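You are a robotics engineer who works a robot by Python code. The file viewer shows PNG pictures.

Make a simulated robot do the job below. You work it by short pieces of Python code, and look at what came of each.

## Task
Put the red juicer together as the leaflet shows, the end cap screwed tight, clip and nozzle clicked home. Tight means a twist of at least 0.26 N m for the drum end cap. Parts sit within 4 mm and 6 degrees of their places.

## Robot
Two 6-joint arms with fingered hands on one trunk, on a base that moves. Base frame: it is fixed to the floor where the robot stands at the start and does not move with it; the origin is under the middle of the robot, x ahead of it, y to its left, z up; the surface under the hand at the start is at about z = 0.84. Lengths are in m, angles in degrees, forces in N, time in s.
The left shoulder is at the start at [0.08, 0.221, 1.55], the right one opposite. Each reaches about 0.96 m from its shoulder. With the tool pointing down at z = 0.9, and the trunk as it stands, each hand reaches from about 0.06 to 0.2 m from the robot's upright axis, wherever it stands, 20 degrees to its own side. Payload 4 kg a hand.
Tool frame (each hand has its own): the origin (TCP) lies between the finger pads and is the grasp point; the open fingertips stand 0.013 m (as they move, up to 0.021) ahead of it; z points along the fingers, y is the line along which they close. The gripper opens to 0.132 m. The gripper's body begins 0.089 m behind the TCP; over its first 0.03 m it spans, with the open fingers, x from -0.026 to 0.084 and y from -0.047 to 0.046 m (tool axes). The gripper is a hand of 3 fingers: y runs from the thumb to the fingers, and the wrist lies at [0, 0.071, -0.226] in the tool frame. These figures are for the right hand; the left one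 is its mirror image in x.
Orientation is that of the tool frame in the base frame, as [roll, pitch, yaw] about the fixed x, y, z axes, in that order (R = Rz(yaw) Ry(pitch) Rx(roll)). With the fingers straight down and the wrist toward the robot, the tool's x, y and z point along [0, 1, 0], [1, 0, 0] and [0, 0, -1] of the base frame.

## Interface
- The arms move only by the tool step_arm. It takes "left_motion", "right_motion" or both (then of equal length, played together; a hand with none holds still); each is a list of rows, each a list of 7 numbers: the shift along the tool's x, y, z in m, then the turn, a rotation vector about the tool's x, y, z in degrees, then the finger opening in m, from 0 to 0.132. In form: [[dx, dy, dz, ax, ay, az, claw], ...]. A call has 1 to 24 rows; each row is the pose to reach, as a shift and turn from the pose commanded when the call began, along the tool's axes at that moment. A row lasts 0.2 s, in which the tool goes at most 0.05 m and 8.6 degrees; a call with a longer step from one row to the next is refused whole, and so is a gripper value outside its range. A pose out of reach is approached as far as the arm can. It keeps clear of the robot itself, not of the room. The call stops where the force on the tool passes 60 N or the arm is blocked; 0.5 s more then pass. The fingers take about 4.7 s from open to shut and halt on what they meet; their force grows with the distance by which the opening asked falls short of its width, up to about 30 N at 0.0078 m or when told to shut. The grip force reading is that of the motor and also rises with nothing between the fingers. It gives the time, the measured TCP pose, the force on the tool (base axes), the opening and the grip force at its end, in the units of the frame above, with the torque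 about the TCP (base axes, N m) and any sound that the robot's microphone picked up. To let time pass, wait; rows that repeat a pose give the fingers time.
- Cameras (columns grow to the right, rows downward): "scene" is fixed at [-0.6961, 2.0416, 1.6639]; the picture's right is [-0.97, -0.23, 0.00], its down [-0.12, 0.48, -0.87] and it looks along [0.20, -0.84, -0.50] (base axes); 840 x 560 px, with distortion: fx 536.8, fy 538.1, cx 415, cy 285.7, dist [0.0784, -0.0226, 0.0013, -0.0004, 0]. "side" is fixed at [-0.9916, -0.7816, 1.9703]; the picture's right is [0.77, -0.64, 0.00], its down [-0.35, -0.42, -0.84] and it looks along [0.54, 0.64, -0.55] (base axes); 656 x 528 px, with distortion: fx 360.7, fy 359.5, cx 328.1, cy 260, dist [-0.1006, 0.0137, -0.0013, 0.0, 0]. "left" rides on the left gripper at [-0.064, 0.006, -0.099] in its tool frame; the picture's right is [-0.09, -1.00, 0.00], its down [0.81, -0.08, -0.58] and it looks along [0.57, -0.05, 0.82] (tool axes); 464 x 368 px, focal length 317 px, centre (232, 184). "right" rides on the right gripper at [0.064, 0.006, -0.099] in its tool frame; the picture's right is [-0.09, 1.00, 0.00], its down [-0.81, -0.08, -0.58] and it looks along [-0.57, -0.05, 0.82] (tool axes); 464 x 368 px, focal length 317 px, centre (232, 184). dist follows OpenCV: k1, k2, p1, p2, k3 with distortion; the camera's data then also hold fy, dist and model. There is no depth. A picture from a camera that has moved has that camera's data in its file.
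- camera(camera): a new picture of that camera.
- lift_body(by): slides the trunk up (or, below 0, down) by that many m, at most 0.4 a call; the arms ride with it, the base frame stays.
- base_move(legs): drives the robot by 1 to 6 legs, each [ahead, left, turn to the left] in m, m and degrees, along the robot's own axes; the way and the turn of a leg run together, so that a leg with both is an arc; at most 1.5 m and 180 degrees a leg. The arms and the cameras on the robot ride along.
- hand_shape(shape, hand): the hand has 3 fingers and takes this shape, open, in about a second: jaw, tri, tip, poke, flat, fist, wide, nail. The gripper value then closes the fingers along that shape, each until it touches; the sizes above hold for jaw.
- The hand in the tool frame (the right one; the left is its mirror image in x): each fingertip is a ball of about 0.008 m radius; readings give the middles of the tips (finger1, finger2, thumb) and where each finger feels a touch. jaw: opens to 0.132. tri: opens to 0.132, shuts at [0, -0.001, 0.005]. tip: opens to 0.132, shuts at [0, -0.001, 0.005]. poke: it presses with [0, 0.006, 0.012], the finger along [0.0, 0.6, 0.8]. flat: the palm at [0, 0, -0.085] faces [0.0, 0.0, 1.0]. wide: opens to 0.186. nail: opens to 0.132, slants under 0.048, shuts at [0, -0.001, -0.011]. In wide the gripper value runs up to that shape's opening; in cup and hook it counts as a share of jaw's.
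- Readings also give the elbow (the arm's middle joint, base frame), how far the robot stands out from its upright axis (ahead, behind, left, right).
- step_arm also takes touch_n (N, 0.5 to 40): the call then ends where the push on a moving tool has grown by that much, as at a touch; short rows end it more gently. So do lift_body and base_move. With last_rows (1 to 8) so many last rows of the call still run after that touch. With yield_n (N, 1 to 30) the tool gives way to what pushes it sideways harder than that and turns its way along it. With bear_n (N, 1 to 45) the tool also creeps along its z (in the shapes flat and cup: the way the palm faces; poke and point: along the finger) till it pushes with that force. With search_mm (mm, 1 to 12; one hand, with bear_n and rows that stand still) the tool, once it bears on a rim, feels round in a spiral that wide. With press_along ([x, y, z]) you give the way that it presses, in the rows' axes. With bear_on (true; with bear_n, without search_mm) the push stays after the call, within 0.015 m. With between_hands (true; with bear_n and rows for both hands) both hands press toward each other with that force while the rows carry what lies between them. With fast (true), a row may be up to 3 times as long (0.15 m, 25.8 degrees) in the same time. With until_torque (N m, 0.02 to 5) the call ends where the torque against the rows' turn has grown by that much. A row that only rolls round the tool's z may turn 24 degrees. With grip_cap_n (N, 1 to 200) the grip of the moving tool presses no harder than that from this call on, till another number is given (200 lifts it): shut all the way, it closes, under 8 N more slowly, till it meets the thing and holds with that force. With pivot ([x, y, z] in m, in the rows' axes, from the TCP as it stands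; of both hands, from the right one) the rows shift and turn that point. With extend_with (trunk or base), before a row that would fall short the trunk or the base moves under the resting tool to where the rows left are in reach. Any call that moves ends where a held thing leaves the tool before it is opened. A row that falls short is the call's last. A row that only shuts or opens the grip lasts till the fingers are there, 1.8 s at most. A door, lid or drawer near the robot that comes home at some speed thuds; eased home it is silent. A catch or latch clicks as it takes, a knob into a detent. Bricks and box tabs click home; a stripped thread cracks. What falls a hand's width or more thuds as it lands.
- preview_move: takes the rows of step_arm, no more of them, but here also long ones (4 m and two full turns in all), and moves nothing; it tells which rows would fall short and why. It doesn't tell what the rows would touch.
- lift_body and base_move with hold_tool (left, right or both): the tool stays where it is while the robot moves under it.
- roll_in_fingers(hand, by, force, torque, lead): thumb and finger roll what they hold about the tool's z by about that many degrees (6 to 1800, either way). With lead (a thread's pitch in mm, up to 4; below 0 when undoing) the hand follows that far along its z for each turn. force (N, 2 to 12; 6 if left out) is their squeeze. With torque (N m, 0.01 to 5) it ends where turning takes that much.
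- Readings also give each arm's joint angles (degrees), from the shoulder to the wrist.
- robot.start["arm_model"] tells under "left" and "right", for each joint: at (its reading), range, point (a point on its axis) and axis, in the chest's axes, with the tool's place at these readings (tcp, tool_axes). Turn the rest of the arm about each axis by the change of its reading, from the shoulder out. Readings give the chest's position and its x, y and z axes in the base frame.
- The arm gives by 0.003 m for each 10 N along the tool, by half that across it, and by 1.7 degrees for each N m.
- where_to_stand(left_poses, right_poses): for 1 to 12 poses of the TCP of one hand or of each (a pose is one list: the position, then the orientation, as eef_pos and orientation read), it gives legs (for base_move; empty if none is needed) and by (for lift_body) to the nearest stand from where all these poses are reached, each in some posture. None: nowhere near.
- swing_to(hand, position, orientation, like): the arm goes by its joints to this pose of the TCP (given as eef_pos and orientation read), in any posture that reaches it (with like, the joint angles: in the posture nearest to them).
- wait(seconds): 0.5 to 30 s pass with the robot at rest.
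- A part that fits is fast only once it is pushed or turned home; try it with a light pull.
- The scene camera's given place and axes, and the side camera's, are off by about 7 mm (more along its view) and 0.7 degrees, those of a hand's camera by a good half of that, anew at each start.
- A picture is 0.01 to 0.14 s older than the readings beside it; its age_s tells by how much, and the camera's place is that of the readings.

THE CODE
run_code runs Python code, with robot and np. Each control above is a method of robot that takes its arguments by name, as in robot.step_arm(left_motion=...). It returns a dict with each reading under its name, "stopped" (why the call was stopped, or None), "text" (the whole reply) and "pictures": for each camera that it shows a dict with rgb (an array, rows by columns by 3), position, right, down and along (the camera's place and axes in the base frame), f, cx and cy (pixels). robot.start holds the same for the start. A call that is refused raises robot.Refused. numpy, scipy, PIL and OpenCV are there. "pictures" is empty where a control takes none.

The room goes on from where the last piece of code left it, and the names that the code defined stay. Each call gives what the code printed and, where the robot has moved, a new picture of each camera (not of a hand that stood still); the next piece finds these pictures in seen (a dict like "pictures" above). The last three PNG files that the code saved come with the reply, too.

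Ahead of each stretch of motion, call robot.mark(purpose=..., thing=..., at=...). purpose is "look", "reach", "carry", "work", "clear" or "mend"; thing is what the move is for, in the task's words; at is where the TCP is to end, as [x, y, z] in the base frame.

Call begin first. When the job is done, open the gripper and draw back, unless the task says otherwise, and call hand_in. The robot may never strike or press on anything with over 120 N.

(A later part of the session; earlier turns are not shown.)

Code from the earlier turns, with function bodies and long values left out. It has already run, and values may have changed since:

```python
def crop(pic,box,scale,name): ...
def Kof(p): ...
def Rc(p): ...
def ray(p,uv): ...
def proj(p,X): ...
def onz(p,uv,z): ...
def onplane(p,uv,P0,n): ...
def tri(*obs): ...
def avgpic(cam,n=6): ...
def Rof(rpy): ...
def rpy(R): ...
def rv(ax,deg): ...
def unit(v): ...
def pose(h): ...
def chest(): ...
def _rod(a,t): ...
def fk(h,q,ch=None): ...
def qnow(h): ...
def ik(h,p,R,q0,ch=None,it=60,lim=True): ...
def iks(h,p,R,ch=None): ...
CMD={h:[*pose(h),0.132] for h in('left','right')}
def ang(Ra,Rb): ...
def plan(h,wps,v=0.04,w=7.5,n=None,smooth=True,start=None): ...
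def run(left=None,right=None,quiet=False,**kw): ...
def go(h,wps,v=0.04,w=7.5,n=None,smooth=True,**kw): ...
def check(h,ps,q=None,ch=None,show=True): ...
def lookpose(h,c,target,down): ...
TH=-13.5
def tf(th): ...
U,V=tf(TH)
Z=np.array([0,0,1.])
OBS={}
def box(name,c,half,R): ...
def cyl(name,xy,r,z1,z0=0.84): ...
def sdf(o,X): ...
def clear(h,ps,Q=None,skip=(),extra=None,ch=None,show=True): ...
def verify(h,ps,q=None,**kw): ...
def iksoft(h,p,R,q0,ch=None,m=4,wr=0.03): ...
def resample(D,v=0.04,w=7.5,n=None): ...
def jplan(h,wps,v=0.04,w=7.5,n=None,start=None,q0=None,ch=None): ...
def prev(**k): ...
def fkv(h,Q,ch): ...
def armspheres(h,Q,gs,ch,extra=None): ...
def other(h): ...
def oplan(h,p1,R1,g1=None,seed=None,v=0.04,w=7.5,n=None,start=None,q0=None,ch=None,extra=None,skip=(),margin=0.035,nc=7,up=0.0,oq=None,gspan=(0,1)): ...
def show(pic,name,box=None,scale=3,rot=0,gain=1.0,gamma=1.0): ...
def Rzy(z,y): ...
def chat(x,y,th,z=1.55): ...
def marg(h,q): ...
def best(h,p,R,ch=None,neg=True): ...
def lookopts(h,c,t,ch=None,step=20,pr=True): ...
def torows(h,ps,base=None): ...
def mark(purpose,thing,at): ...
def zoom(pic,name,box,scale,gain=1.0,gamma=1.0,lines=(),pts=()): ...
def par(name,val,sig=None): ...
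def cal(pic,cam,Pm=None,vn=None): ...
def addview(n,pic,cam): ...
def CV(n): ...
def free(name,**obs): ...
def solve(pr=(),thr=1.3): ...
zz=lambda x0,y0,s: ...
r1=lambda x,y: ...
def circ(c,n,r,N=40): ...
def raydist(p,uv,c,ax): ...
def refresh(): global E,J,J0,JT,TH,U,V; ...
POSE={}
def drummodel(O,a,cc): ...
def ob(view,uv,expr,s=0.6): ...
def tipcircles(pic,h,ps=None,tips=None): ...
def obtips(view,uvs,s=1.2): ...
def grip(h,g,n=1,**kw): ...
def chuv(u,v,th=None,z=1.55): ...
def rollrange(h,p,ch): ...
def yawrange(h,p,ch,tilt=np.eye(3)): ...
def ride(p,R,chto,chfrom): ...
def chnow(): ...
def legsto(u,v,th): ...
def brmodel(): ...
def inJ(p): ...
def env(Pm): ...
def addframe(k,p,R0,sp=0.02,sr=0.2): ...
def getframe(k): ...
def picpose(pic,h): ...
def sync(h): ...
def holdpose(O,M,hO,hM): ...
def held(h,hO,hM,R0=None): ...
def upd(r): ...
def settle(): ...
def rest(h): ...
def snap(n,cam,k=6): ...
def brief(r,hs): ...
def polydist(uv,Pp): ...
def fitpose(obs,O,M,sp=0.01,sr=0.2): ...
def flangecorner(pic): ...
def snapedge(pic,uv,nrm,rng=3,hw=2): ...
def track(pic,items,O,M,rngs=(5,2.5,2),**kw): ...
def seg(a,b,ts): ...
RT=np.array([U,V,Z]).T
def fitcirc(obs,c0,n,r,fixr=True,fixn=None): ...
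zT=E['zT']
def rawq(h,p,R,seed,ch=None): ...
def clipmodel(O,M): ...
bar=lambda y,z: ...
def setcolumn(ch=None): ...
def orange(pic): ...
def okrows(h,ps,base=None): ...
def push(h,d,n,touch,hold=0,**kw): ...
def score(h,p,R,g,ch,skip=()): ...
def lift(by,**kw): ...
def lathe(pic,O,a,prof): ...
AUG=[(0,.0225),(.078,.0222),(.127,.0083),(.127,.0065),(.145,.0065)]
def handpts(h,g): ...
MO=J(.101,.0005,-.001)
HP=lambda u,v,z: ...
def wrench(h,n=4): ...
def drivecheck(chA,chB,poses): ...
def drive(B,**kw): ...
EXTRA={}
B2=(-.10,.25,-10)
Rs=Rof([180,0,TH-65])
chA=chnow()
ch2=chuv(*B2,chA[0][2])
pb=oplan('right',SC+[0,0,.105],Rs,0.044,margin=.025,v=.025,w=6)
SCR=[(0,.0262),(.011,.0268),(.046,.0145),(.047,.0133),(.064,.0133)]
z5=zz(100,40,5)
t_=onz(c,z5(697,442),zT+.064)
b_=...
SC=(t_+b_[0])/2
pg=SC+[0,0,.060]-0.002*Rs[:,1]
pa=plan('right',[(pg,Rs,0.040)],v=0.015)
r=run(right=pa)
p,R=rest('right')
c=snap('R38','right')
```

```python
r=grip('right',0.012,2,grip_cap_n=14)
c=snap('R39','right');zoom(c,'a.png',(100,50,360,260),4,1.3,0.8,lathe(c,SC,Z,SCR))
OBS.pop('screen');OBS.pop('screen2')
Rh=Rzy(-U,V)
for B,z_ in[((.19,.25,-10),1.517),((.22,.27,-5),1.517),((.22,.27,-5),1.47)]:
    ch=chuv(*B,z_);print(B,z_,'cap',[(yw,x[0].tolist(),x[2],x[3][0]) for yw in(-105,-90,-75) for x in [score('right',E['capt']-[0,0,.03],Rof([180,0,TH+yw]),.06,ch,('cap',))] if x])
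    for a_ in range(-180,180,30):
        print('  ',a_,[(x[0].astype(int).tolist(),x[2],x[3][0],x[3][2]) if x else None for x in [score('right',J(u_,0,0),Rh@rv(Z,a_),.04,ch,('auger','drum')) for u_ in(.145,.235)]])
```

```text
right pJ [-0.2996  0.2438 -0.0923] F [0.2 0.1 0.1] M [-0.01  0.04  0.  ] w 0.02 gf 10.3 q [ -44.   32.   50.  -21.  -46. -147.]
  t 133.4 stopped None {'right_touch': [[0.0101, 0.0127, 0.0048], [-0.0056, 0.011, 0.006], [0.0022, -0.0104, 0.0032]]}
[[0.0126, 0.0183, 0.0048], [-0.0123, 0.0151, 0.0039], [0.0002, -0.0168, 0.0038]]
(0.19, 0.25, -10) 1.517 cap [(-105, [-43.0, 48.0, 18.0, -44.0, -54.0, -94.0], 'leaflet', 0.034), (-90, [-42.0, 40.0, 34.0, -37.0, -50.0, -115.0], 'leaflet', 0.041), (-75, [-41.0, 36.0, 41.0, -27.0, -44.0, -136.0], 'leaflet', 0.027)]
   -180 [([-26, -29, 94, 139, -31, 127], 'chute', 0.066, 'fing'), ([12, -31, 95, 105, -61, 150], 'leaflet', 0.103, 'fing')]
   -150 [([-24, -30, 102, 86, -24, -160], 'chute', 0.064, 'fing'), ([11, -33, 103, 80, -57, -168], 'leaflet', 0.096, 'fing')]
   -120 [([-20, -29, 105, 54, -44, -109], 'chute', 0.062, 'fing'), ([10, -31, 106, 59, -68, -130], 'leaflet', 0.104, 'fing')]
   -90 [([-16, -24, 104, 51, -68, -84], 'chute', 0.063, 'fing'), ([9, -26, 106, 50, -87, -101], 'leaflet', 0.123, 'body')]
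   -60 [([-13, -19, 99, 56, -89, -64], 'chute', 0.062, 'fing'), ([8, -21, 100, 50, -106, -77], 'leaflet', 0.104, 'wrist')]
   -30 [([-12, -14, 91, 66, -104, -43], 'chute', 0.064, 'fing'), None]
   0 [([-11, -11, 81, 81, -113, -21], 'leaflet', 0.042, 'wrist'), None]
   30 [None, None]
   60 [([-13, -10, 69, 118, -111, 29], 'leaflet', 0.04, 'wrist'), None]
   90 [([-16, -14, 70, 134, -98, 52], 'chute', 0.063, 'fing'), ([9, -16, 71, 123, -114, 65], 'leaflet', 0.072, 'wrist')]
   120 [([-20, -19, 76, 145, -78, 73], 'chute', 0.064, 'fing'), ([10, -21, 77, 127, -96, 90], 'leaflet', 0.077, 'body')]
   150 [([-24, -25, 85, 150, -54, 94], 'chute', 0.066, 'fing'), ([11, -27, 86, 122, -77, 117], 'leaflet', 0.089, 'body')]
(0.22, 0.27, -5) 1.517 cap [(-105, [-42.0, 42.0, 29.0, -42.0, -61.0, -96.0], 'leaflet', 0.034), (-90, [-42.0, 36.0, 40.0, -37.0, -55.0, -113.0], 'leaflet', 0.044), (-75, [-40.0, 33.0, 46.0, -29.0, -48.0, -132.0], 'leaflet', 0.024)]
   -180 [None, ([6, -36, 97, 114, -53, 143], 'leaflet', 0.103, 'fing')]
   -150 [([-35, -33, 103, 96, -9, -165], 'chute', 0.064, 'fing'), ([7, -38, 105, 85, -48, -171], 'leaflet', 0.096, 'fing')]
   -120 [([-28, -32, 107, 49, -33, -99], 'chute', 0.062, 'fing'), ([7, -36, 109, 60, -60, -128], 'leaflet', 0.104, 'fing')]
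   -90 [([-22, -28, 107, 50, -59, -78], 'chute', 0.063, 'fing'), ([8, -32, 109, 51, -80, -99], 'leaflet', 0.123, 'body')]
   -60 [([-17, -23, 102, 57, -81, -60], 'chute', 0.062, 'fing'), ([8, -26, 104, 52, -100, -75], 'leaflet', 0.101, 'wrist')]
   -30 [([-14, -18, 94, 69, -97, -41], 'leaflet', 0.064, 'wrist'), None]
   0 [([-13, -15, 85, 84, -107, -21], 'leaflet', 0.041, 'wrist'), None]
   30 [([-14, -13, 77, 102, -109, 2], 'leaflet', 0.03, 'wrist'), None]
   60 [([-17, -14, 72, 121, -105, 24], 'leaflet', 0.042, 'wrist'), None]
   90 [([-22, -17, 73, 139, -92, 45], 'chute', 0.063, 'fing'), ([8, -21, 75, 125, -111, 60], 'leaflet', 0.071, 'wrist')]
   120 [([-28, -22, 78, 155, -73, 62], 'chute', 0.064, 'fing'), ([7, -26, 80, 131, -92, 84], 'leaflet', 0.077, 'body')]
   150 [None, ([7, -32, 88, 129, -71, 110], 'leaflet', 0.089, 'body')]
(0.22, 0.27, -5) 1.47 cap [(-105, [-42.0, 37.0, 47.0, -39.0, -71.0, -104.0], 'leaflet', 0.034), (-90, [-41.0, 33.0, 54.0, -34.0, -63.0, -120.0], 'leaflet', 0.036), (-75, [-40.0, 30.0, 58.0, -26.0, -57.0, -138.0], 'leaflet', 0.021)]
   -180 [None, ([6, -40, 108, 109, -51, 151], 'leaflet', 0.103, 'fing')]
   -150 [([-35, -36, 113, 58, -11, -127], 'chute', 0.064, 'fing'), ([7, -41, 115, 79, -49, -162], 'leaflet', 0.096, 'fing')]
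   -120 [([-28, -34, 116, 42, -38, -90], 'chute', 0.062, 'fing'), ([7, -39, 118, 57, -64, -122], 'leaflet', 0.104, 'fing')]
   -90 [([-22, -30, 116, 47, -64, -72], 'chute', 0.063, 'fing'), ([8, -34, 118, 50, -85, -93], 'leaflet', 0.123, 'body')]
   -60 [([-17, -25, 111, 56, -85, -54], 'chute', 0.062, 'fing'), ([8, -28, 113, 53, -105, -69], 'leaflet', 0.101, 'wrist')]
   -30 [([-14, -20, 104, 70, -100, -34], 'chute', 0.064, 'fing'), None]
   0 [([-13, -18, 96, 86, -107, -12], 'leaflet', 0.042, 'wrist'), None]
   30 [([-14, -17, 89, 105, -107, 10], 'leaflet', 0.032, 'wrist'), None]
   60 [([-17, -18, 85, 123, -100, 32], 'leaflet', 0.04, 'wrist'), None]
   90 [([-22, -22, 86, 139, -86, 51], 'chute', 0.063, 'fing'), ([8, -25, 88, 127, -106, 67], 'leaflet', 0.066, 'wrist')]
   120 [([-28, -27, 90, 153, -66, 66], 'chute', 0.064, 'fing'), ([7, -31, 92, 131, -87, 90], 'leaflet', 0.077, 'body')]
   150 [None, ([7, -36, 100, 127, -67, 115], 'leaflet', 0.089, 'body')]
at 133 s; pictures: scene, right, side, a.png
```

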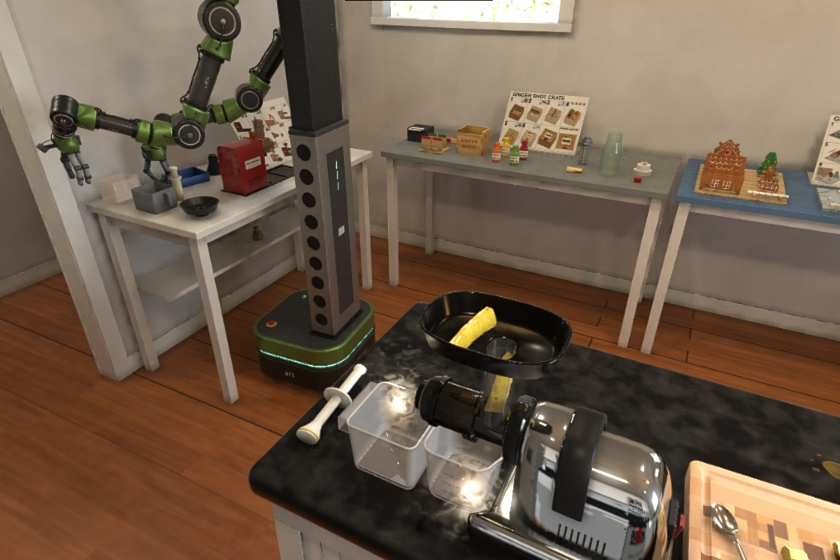

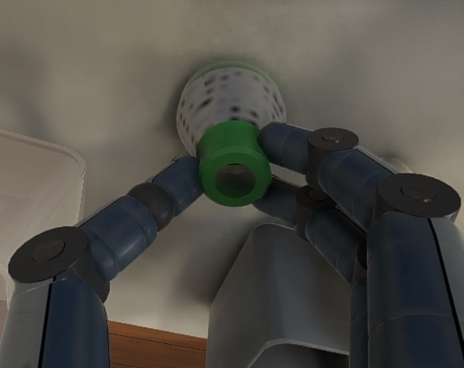

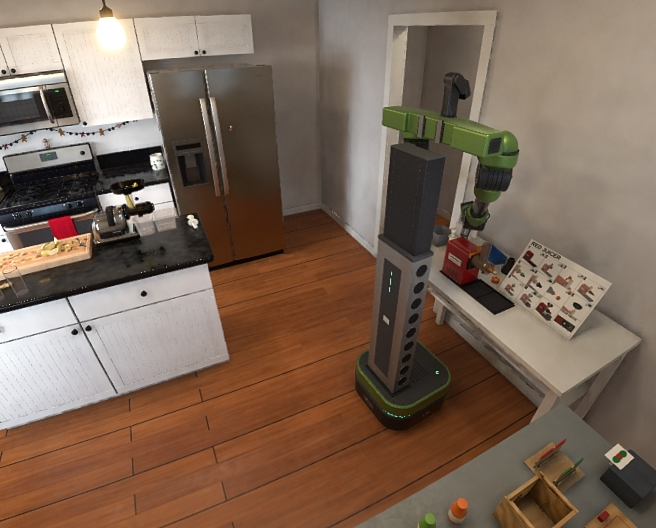

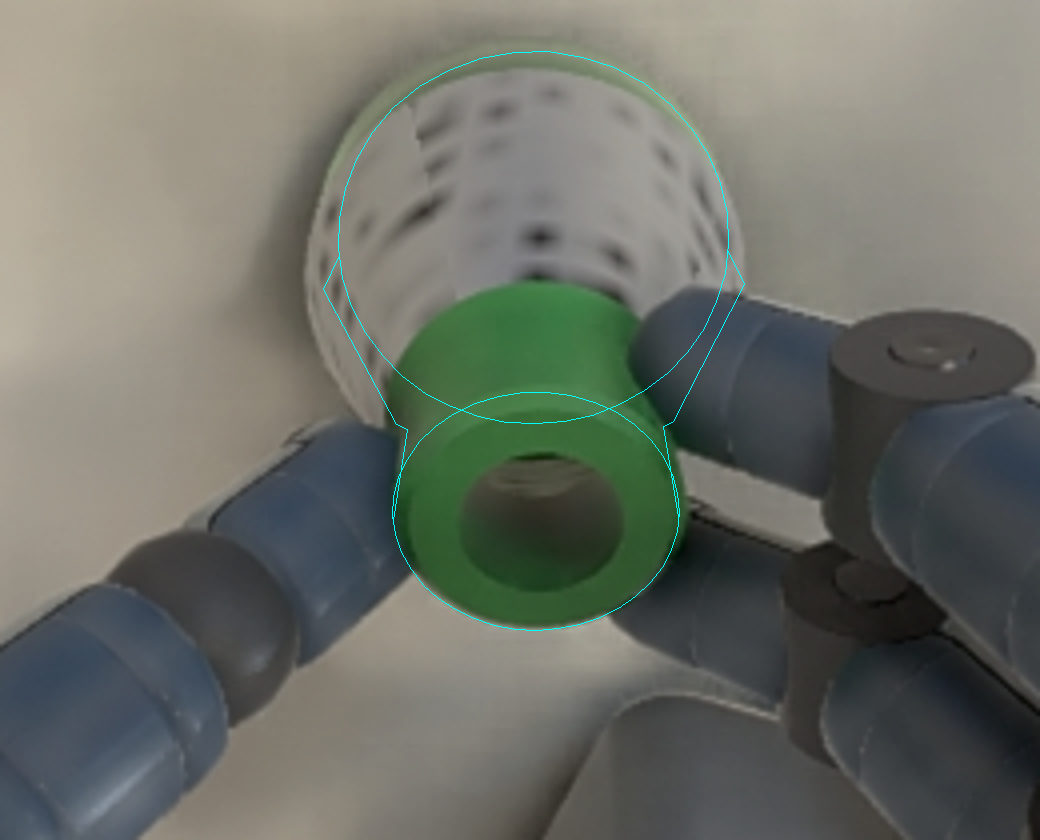

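```python
p,R=POSE['R39'];print('axis in tool',R.T@(SC+[0,0,.056]-p))
EXTRA['right']=HS=np.array([[0,0,.03,.02]]+[[.018*np.cos(t),.018*np.sin(t),.052,.011] for t in np.arange(0,6.2,np.pi/3)])
B3=(.21,.26,-7);chA=chnow();ch3=chuv(*B3,chA[0][2])
p,R,g=CMD['right'];pa=[(p+d*Z,R,g) for d in(.006,.022)];Q=check('right',pa)
pc,Rc_=ride(J(.03,.16,.07),rv(V,15)@Rof([180,0,TH-75]),chA,ch3);print(inJ(pc))
pb=oplan('right',pc,Rc_,start=pa[-1],q0=Q[-1],extra=HS,margin=.03,v=.03,w=6);q1=oplan.q
drivecheck(chA,ch3,{'right':(*pb[-1],q1),'left':(*CMD['left'],qnow('left'))})
Ri=Rh@rv(Z,-110)
pd=oplan('right',J(.222,0,0),Ri,seed=[7,-36,109,60,-60,-120],start=(*ride(pc,Rc_,ch3,chA),g),q0=q1,ch=ch3,extra=HS,margin=.03,v=.03,w=6,skip=('column',))
for p,R,g in pd[::2]: print(inJ(p),RT.T@R[:,2])
```

```text
axis in tool [0.0012 0.0017 0.0038]
rows 2 maxerr 0.0001 at 0 qmin [ -43.   31.   50.  -20.  -49. -150.] qmax [ -43.   32.   54.  -19.  -46. -148.] end [ -43.   31.   54.  -19.  -49. -150.] maxstep 4.0
[-0.2654  0.1579  0.07  ]
rows 8 maxerr 0.0000 at 1 qmin [ -45.   13.   59.  -18.  -73. -150.] qmax [ -42.   29.  103.  -16.  -52. -138.] end [ -45.   13.  103.  -17.  -73. -138.] maxstep 9.0
clear {'table': (0.033, 0, 'held'), 'jug': (0.046, 0, 'held'), 'chute': (0.03, 3, 'elbow'), 'blue': (0.042, 0, 'held'), 'pusher': (0.028, 7, 'held'), 'pusher2': (0.03, 3, 'held')}
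right drive {'chute': (0.021, np.float64(0.29), 'fore'), 'pusher': (0.028, np.float64(0.0), 'held')}
left drive {}
rows 20 maxerr 0.0000 at 18 qmin [ -44.  -33.  105.  -15.  -75. -137.] qmax [   6.   12.  116.   55.  -66. -115.] end [   3.  -33.  108.   55.  -66. -115.] maxstep 4.0
clear {'leaflet': (0.03, 4, 'fing'), 'drum': (0.039, 9, 'held'), 'auger': (0.01, 19, 'held')}
[0.0366 0.1569 0.0684] [-0.2843 -0.0237 -0.9584]
[0.0637 0.1443 0.0617] [-0.3909 -0.1115 -0.9136]
[0.093  0.1313 0.0544] [-0.5057 -0.187  -0.8422]
[0.122  0.1192 0.0464] [-0.6162 -0.2389 -0.7505]
[0.1508 0.1079 0.0382] [-0.7188 -0.2633 -0.6434]
[0.1793 0.0963 0.0305] [-0.8105 -0.2593 -0.5253]
[0.2058 0.0823 0.0231] [-0.8878 -0.2275 -0.4   ]
[0.2269 0.0633 0.0154] [-0.9465 -0.1717 -0.2734]
[0.2358 0.0373 0.0076] [-0.9842 -0.0993 -0.1467]
[0.2263 0.0079 0.0016] [-0.9994 -0.0209 -0.0274]
at 133 s; pictures: none, as the robot has not moved
```

```python
mark('carry','screen',J(.142,0,0))
r=run(right=pa+pb)
if not r['stopped'] and r['right_grip_force']>5:
    r=drive(B3)
if not r['stopped']:
    pd=oplan('right',J(.222,0,0),Ri,seed=[7,-36,109,60,-60,-120],extra=HS,margin=.03,v=.03,w=6)
    r=run(right=pd);print(r['right_fingertips'])
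c=snap('R40','right',10);p,R=POSE['R40'];print(inJ(p),inJ(CMD['right'][0]))
zoom(c,'a.png',(130,0,350,230),5.5,1.4,0.8,[circ(MO,U,.032)]+brmodel()[2:3])
```

```text
right pJ [-0.2645  0.1553  0.0693] F [ 0.1 -0.9  0.2] M [ 0.03 -0.03  0.  ] w 0.0194 gf 10.2 q [ -46.   12.  104.  -17.  -74. -138.]
  t 136.0 stopped None {'right_touch': [[0.0097, 0.0128, 0.0057], [-0.006, 0.0118, 0.0047], [0.0018, -0.0115, 0.0039]]}
left pJ [-0.3838  0.1101  0.0517] F [ 0.7 -0.3  0.4] M [-0.03  0.04  0.  ] w 0.0694 gf 0.1 q [ 50.  21.  91.  36. -92. 122.]
right pJ [0.0383 0.1588 0.0707] F [ 0.   0.  -0.3] M [-0.05 -0.    0.04] w 0.0194 gf 10.4 q [ -46.   12.  104.  -17.  -74. -138.]
  t 138.7 stopped None {'right_touch': [[0.01, 0.0134, 0.0048], [-0.0056, 0.0111, 0.0049], [0.002, -0.0106, 0.0047]]}
[0.1997, -0.2777, -6.9] [0.202, -0.2759, 1.5162]
rows 20 maxerr 0.0000 at 18 qmin [ -44.  -32.  105.  -15.  -74. -137.] qmax [   3.   11.  116.   55.  -63. -113.] end [  -0.  -32.  108.   55.  -63. -113.] maxstep 4.0
clear {'leaflet': (0.03, 4, 'fing'), 'drum': (0.04, 8, 'held'), 'auger': (0.01, 19, 'held')}
right pJ [ 0.2193  0.0018 -0.0011] F [ 0.   0.  -0.7] M [-0.03 -0.02  0.  ] w 0.0194 gf 10.2 q [  -1.  -33.  109.   55.  -62. -112.]
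  t 143.2 stopped None {'right_touch': [[0.0104, 0.0128, 0.0055], [-0.0056, 0.0095, 0.0057], [0.0019, -0.0109, 0.0042]]}
[[0.0126, 0.0183, 0.0048], [-0.0123, 0.0151, 0.0044], [0.0004, -0.018, 0.0039]]
[0.2194 0.0022 0.0005] [0.222 0.    0.   ]
at 143 s; pictures: scene, right, left, side, a.png
```

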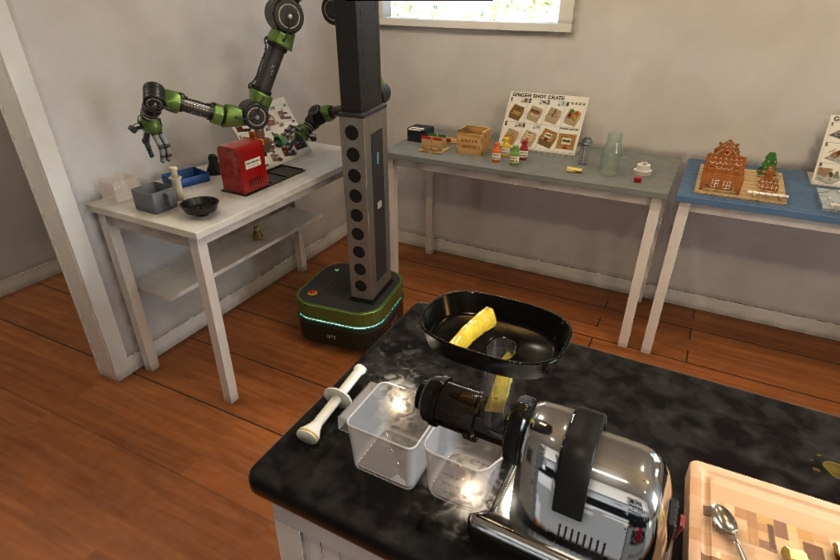

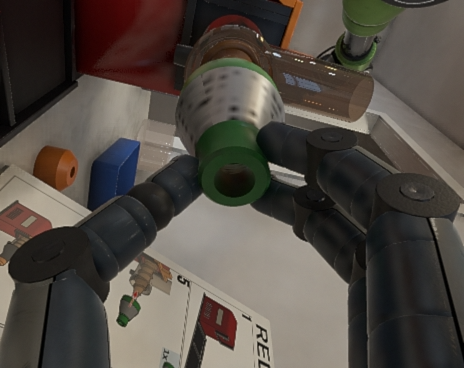

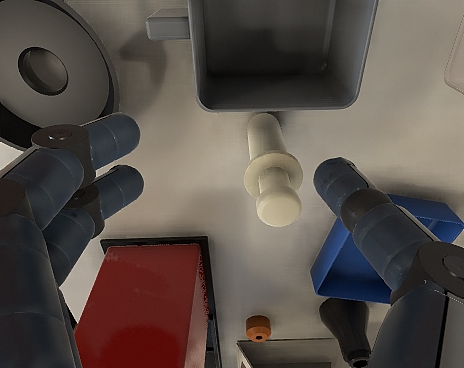

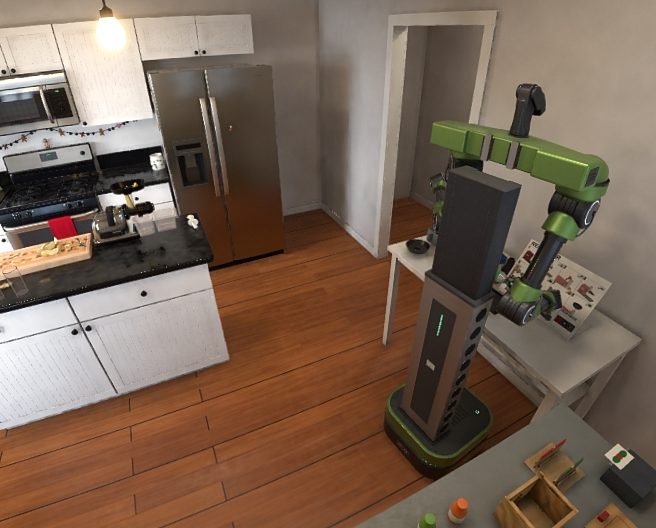

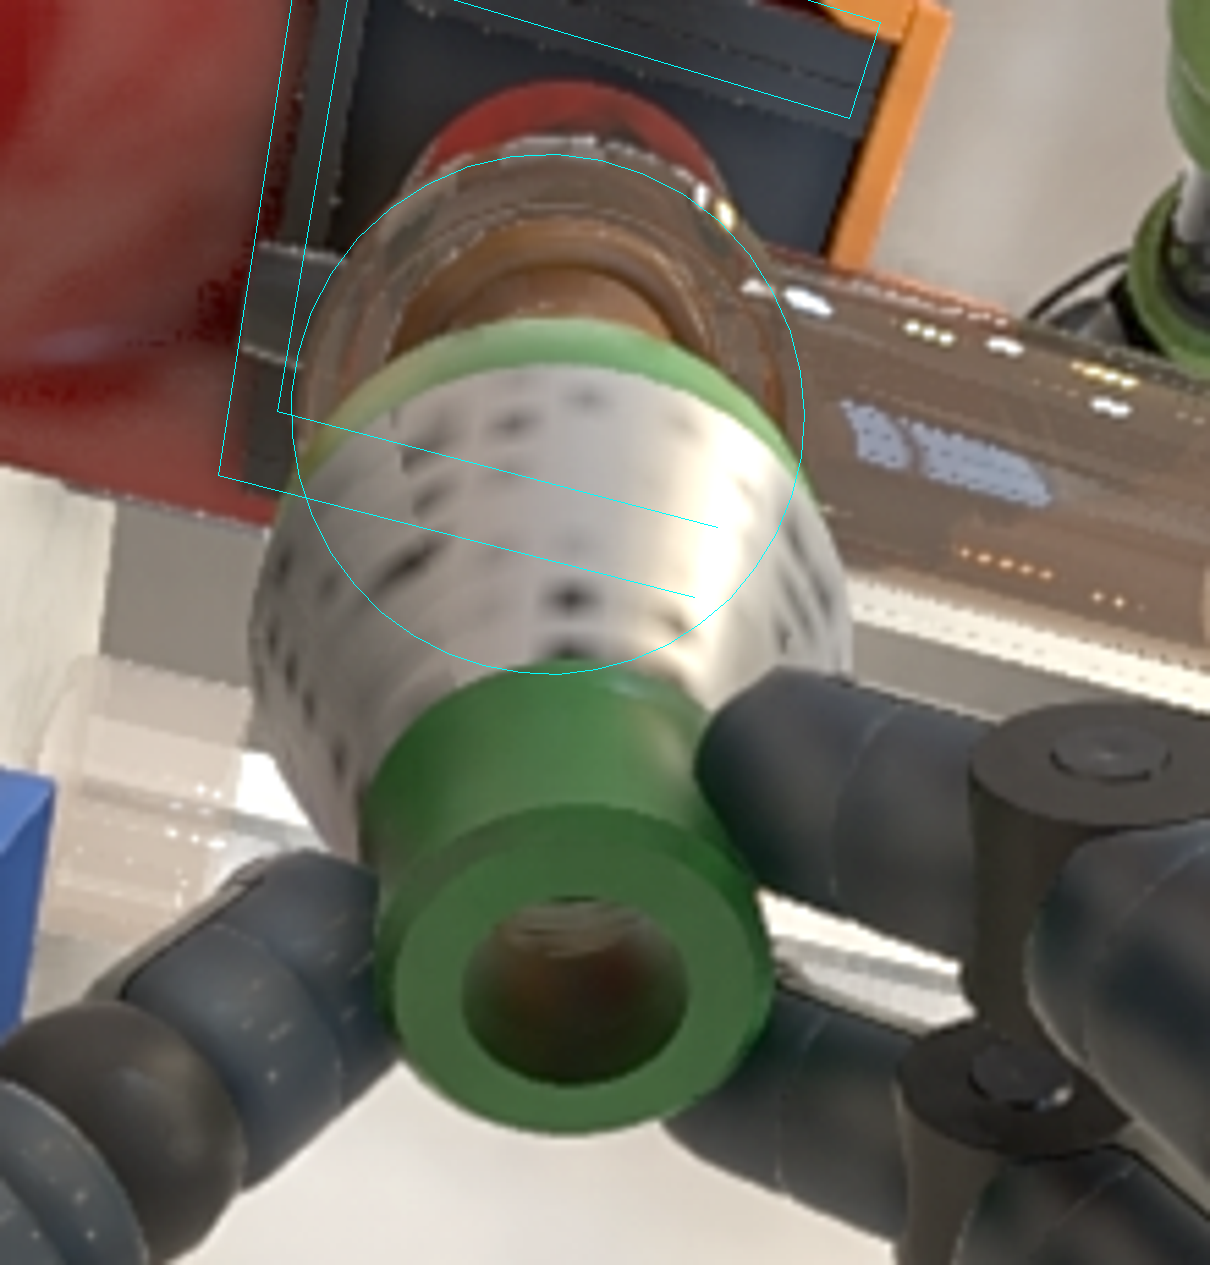

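```python
zoom(c,'a.png',(100,0,400,300),3.5,gain=1.2,gamma=0.8)
```

```text
at 143 s; pictures: a.png
```

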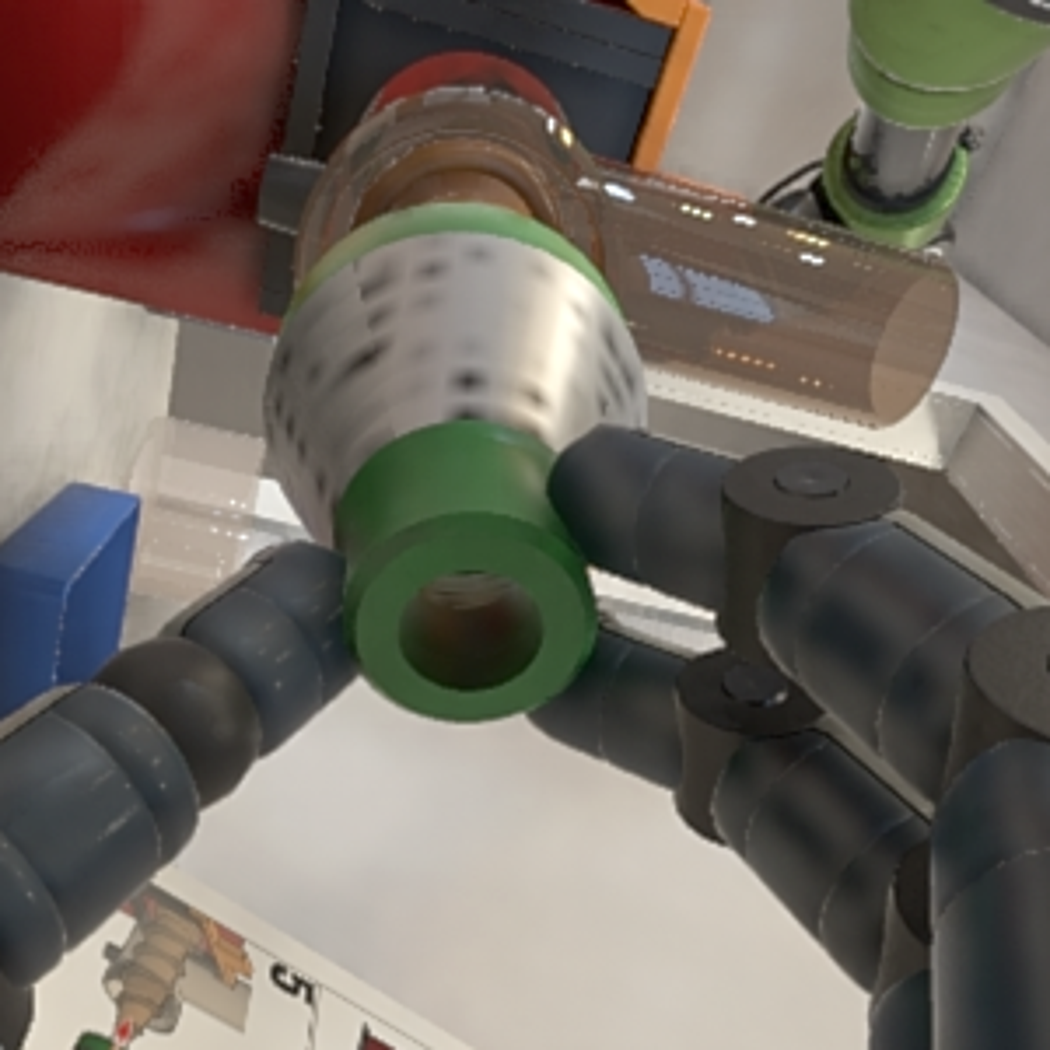

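```python
p,R=POSE['R40']
print(inJ(p),(RT.T@R).round(3),inJ(c['position']),inJ(CMD['right'][0]))
L=[circ(J(0.1,0,0),U,0.032),circ(J(0.08,0,0),U,0.032),circ(J(0.05,0,0.1135),Z,0.0213)]
so=p+R@[0.0012,0.0017,0]
L+=[circ(so+R[:,2]*0.060,R[:,2],0.0275),circ(so-R[:,2]*0.004,R[:,2],0.0076),circ(so-R[:,2]*0.002,R[:,2],0.0133)]
zoom(c,'a.png',(150,0,400,220),4.5,gain=1.2,gamma=0.8,lines=L)
```

```text
[0.2194 0.0022 0.0005] [[-0.    -0.001 -1.   ]
 [-0.939 -0.343  0.001]
 [-0.343  0.939 -0.001]] [ 0.3216 -0.0632 -0.0159] [0.222 0.    0.   ]
at 143 s; pictures: a.png
```

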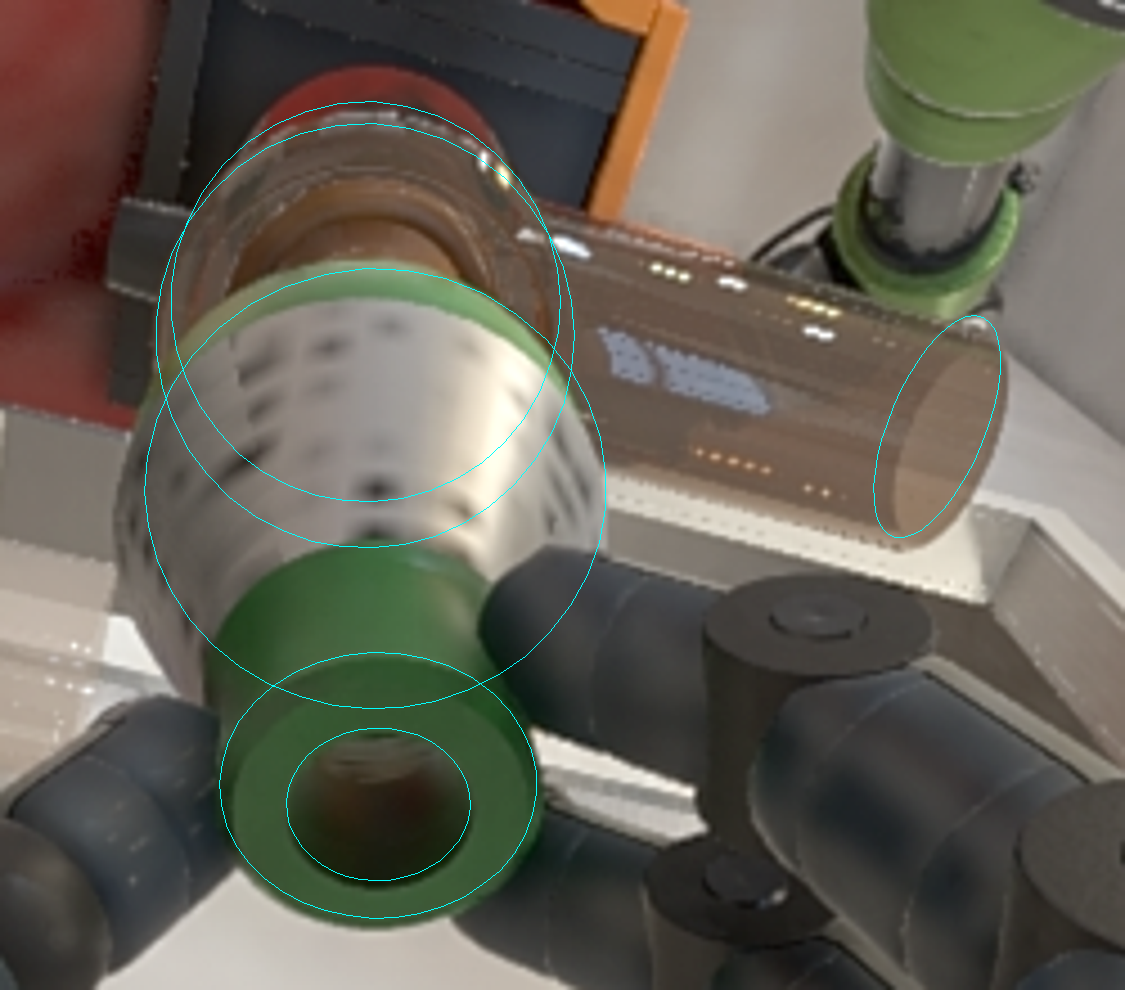

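```python
mark('carry','screen',J(0.142,0.001,0.001))
r=push('right',RT@np.array([-0.054,0.0008,0.001]),8,3.0)
c=snap('R41','right');p,R=POSE['R41'];print(inJ(p))
L=[circ(J(0.1,0,0),U,0.032),circ(J(0.1,0,0),U,0.029),circ(J(0.05,0,0.1135),Z,0.0213)]
so=p+R@[0.0012,0.0017,0]
L+=[circ(so+R[:,2]*0.060,R[:,2],0.0275)]
zoom(c,'a.png',(150,20,320,220),5.5,gain=1.2,gamma=0.8,lines=L)
zoom(c,'b.png',(150,20,320,220),5.5,gain=1.2,gamma=0.8)
```

```text
right pJ [0.1653 0.0015 0.0022] F [ 0.1 -0.4 -0.5] M [ 0.01 -0.01  0.02] w 0.0194 gf 10.0 q [-19. -30. 108.  51. -49. -98.]
  t 145.8 stopped None {'right_touch': [[0.0098, 0.0135, 0.005], [-0.0058, 0.0099, 0.0035], [0.0018, -0.0111, 0.0044]]}
[0.1671 0.0007 0.0023]
at 146 s; pictures: scene, right, side, a.png, b.png
```

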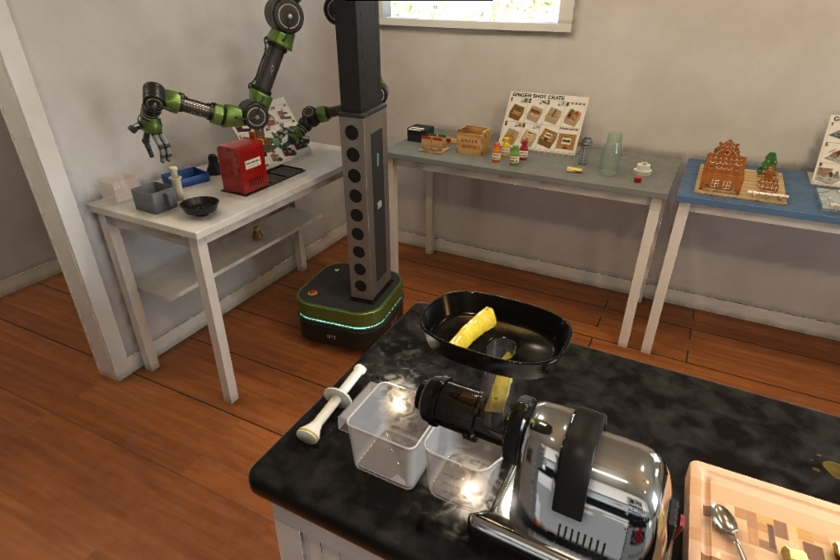

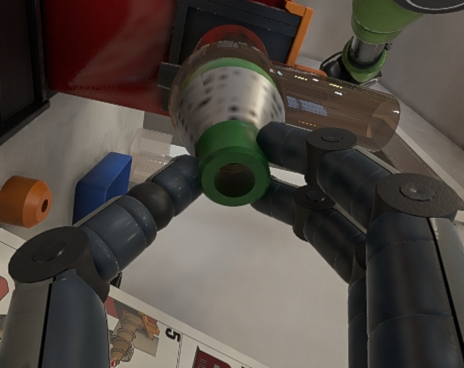

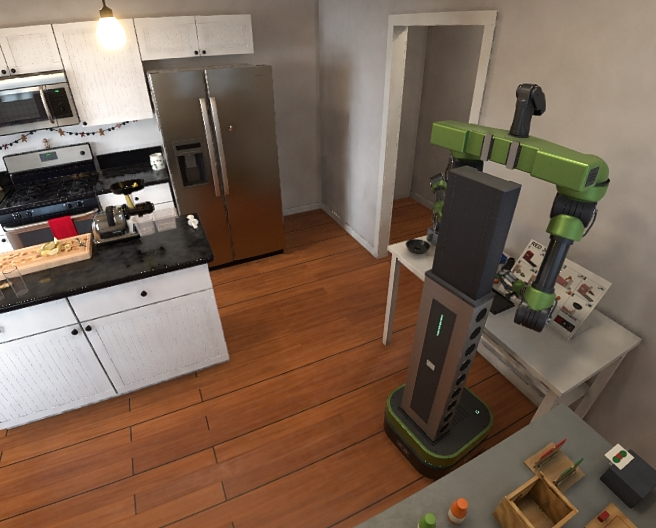

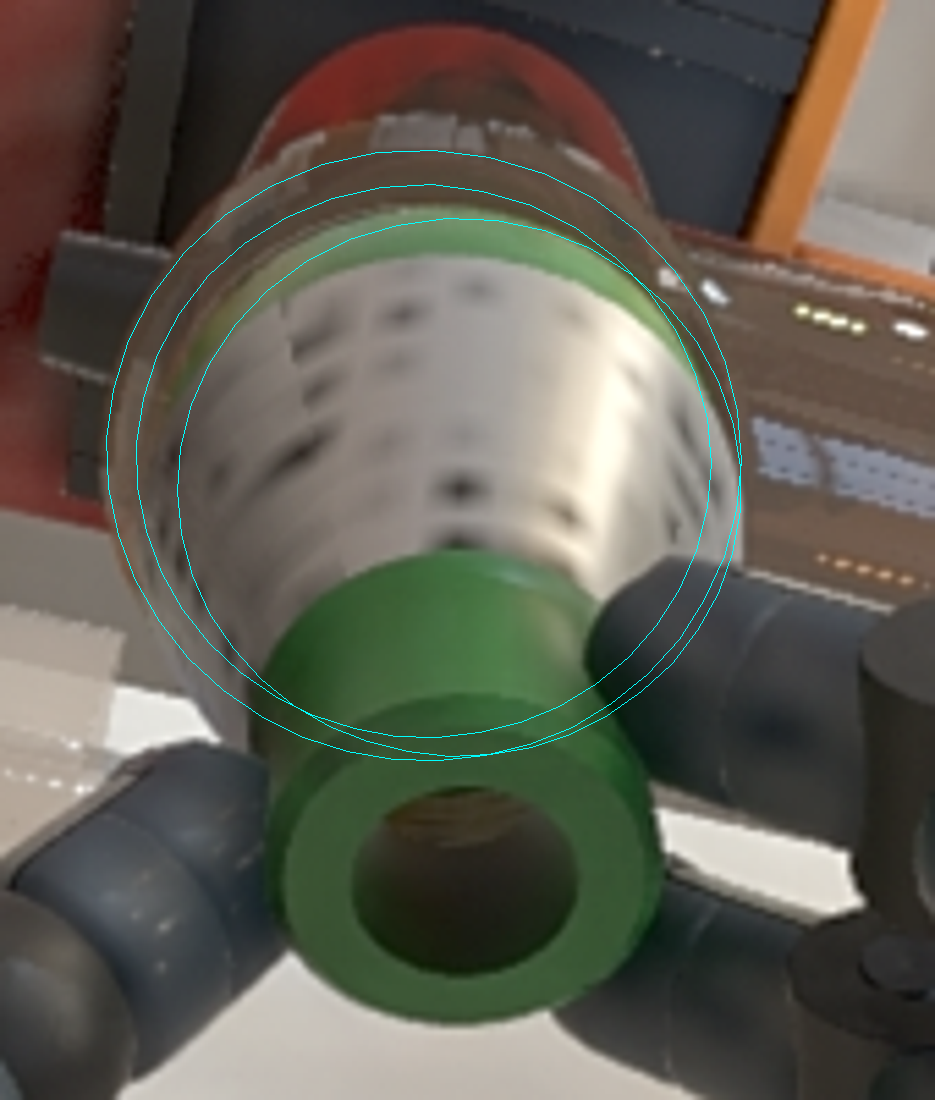

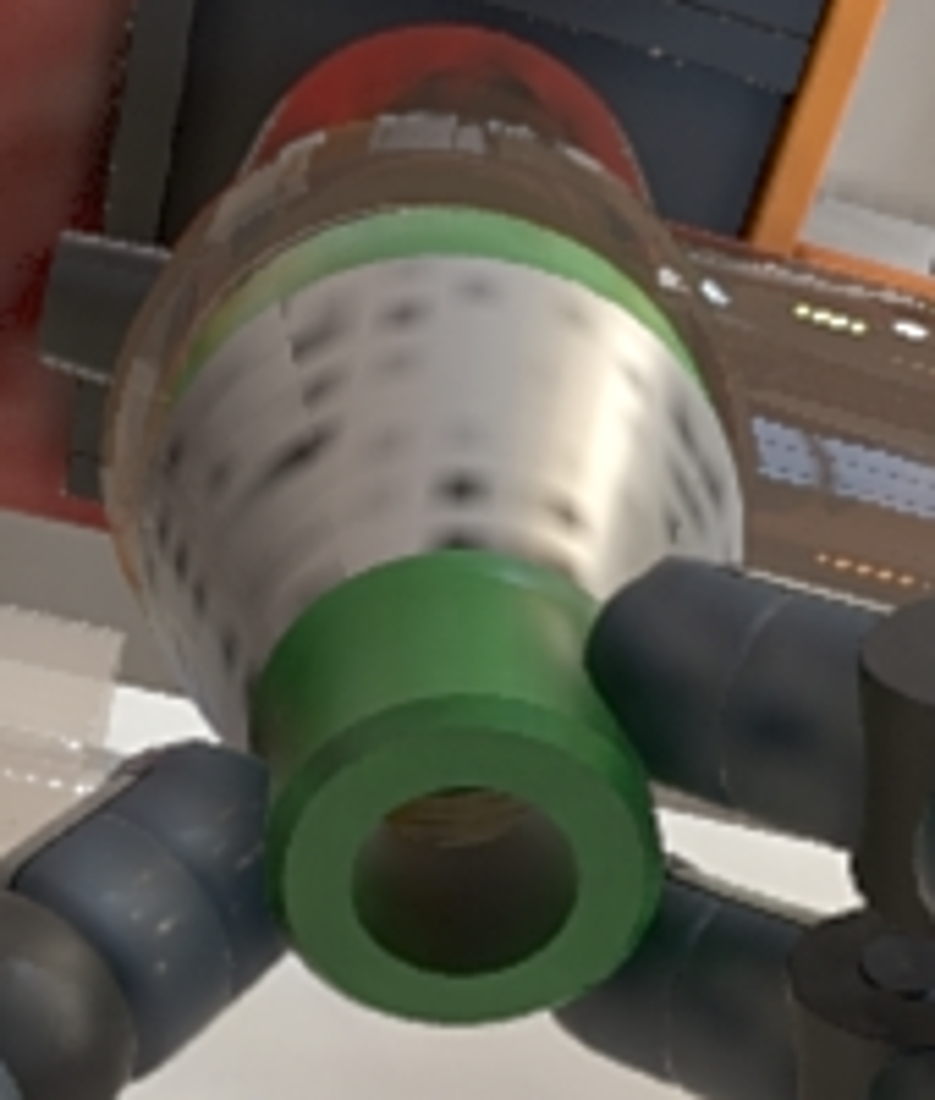

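```python
p0,R0,g0=CMD['right']
d=-0.0012*R0[:,1]
ps=[(p0+d*min(1,(i+1)/1)-U*s,R0,g0) for i,s in enumerate([0.001,0.004,0.008,0.012,0.016,0.020,0.023,0.026,0.028,0.030,0.032])]
r=run(right=ps,touch_n=3.5)
c=snap('R42','right');p,R=POSE['R42'];print(inJ(p))
L=[circ(J(0.1,0,0),U,0.032),circ(J(0.082,0,0),U,0.0275)]
zoom(c,'a.png',(140,20,320,220),5.5,gain=1.2,gamma=0.8,lines=L)
```

```text
right pJ [ 0.1432  0.0025 -0.0014] F [ 0.4  1.3 -1. ] M [ 0.01  0.02 -0.03] w 0.0191 gf 11.8 q [-25. -28. 106.  48. -45. -92.]
  t 148.1 stopped stopped in row 9 (right hand): the force on the tool changed by as much as was asked; the commanded pose now lies on the row's line, as far along as the tool got {'right_touch': [[0.0103, 0.0126, 0.0052], [-0.0075, 0.0099, 0.0052], [0.0015, -0.0123, 0.0043]]}
[ 0.1449  0.002  -0.0007]
at 148 s; pictures: scene, right, side, a.png
```

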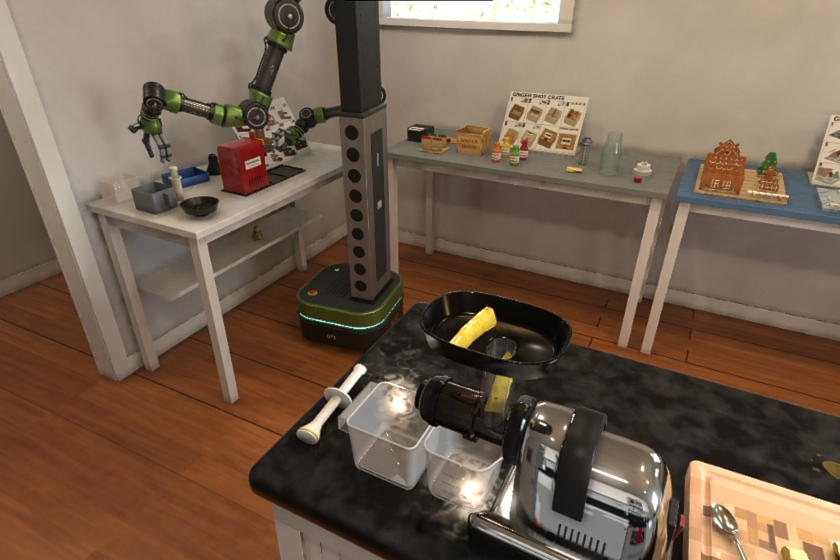

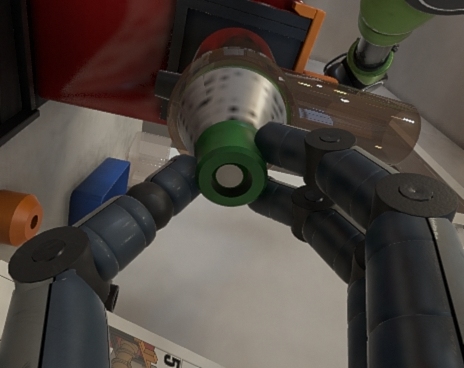

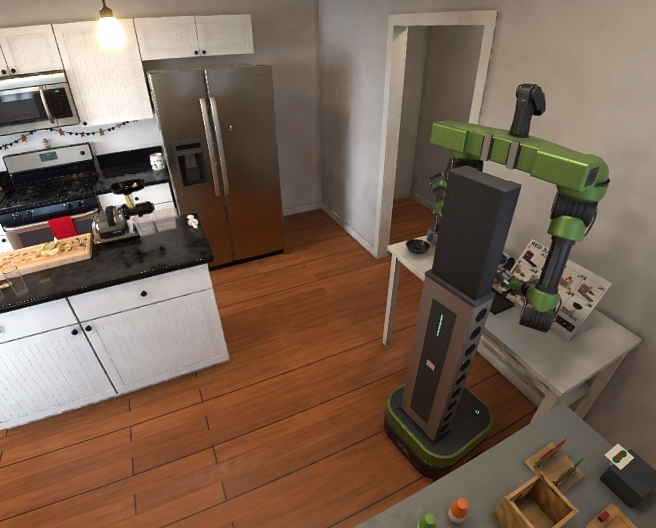

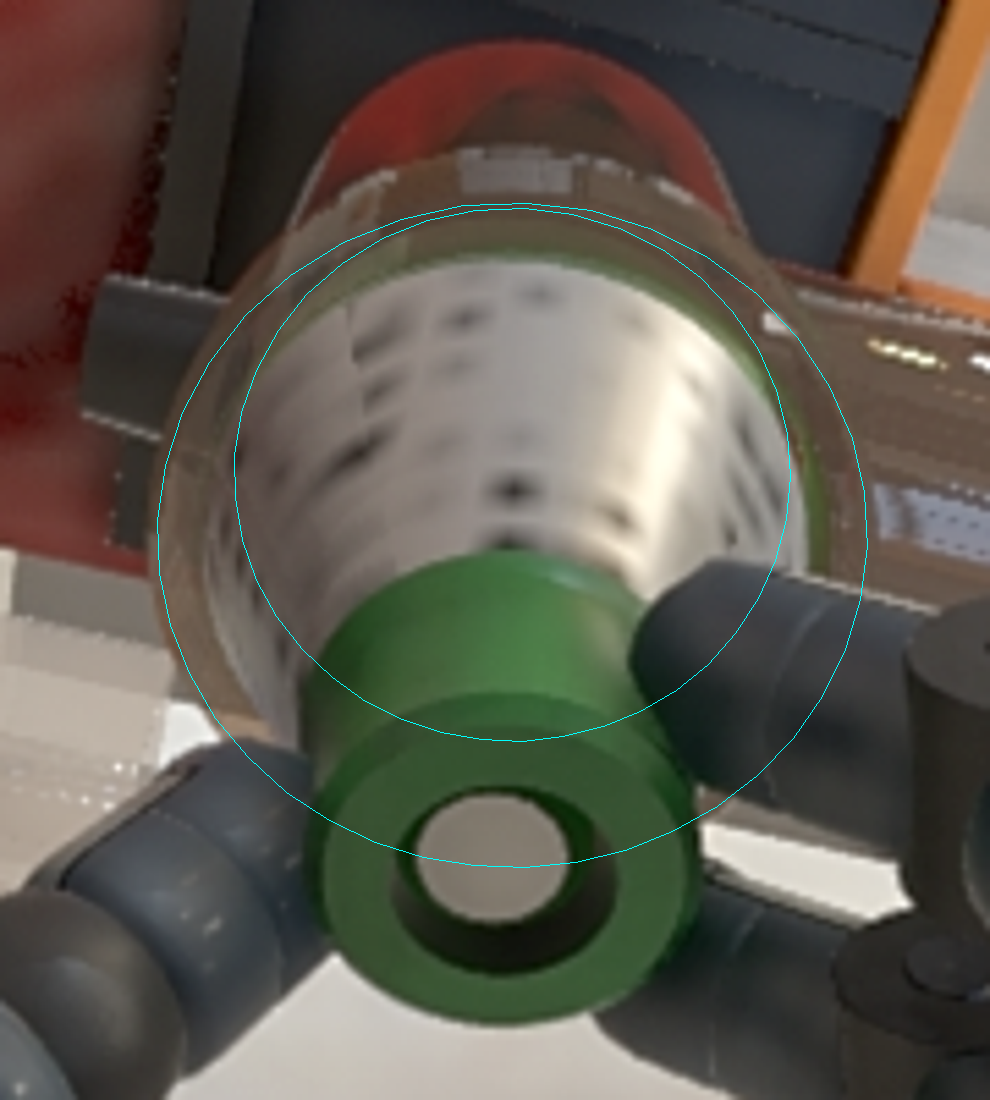

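```python
mark('work','screen',J(0.142,0.001,0))
p0,R0,g0=CMD['right']
pt=p0+RT@np.array([-0.0028,-0.0003,-0.0003])
r=run(right=[(p0*.5+pt*.5,R0,g0),(pt,R0,g0),(pt,R0,g0),(pt,R0,g0)])
c=snap('R43','right');p,R=POSE['R43'];print(inJ(p))
L=[circ(J(0.1,0,0),U,0.032),circ(J(0.082,0,0),U,0.0275)]
zoom(c,'a.png',(140,20,320,220),5.5,gain=1.2,gamma=0.8,lines=L)
```

```text
right pJ [ 0.1424  0.0025 -0.0013] F [ 3.7  0.7 -0.2] M [-0.02  0.04  0.  ] w 0.0199 gf 13.7 q [-26. -28. 107.  48. -44. -92.]
  t 149.2 stopped None {'right_touch': [[0.0106, 0.0132, 0.0063], [-0.0078, 0.0103, 0.0073], [0.0022, -0.0123, 0.0044]]}
[0.1442 0.0012 0.0007]
at 149 s; pictures: scene, side, a.png
```

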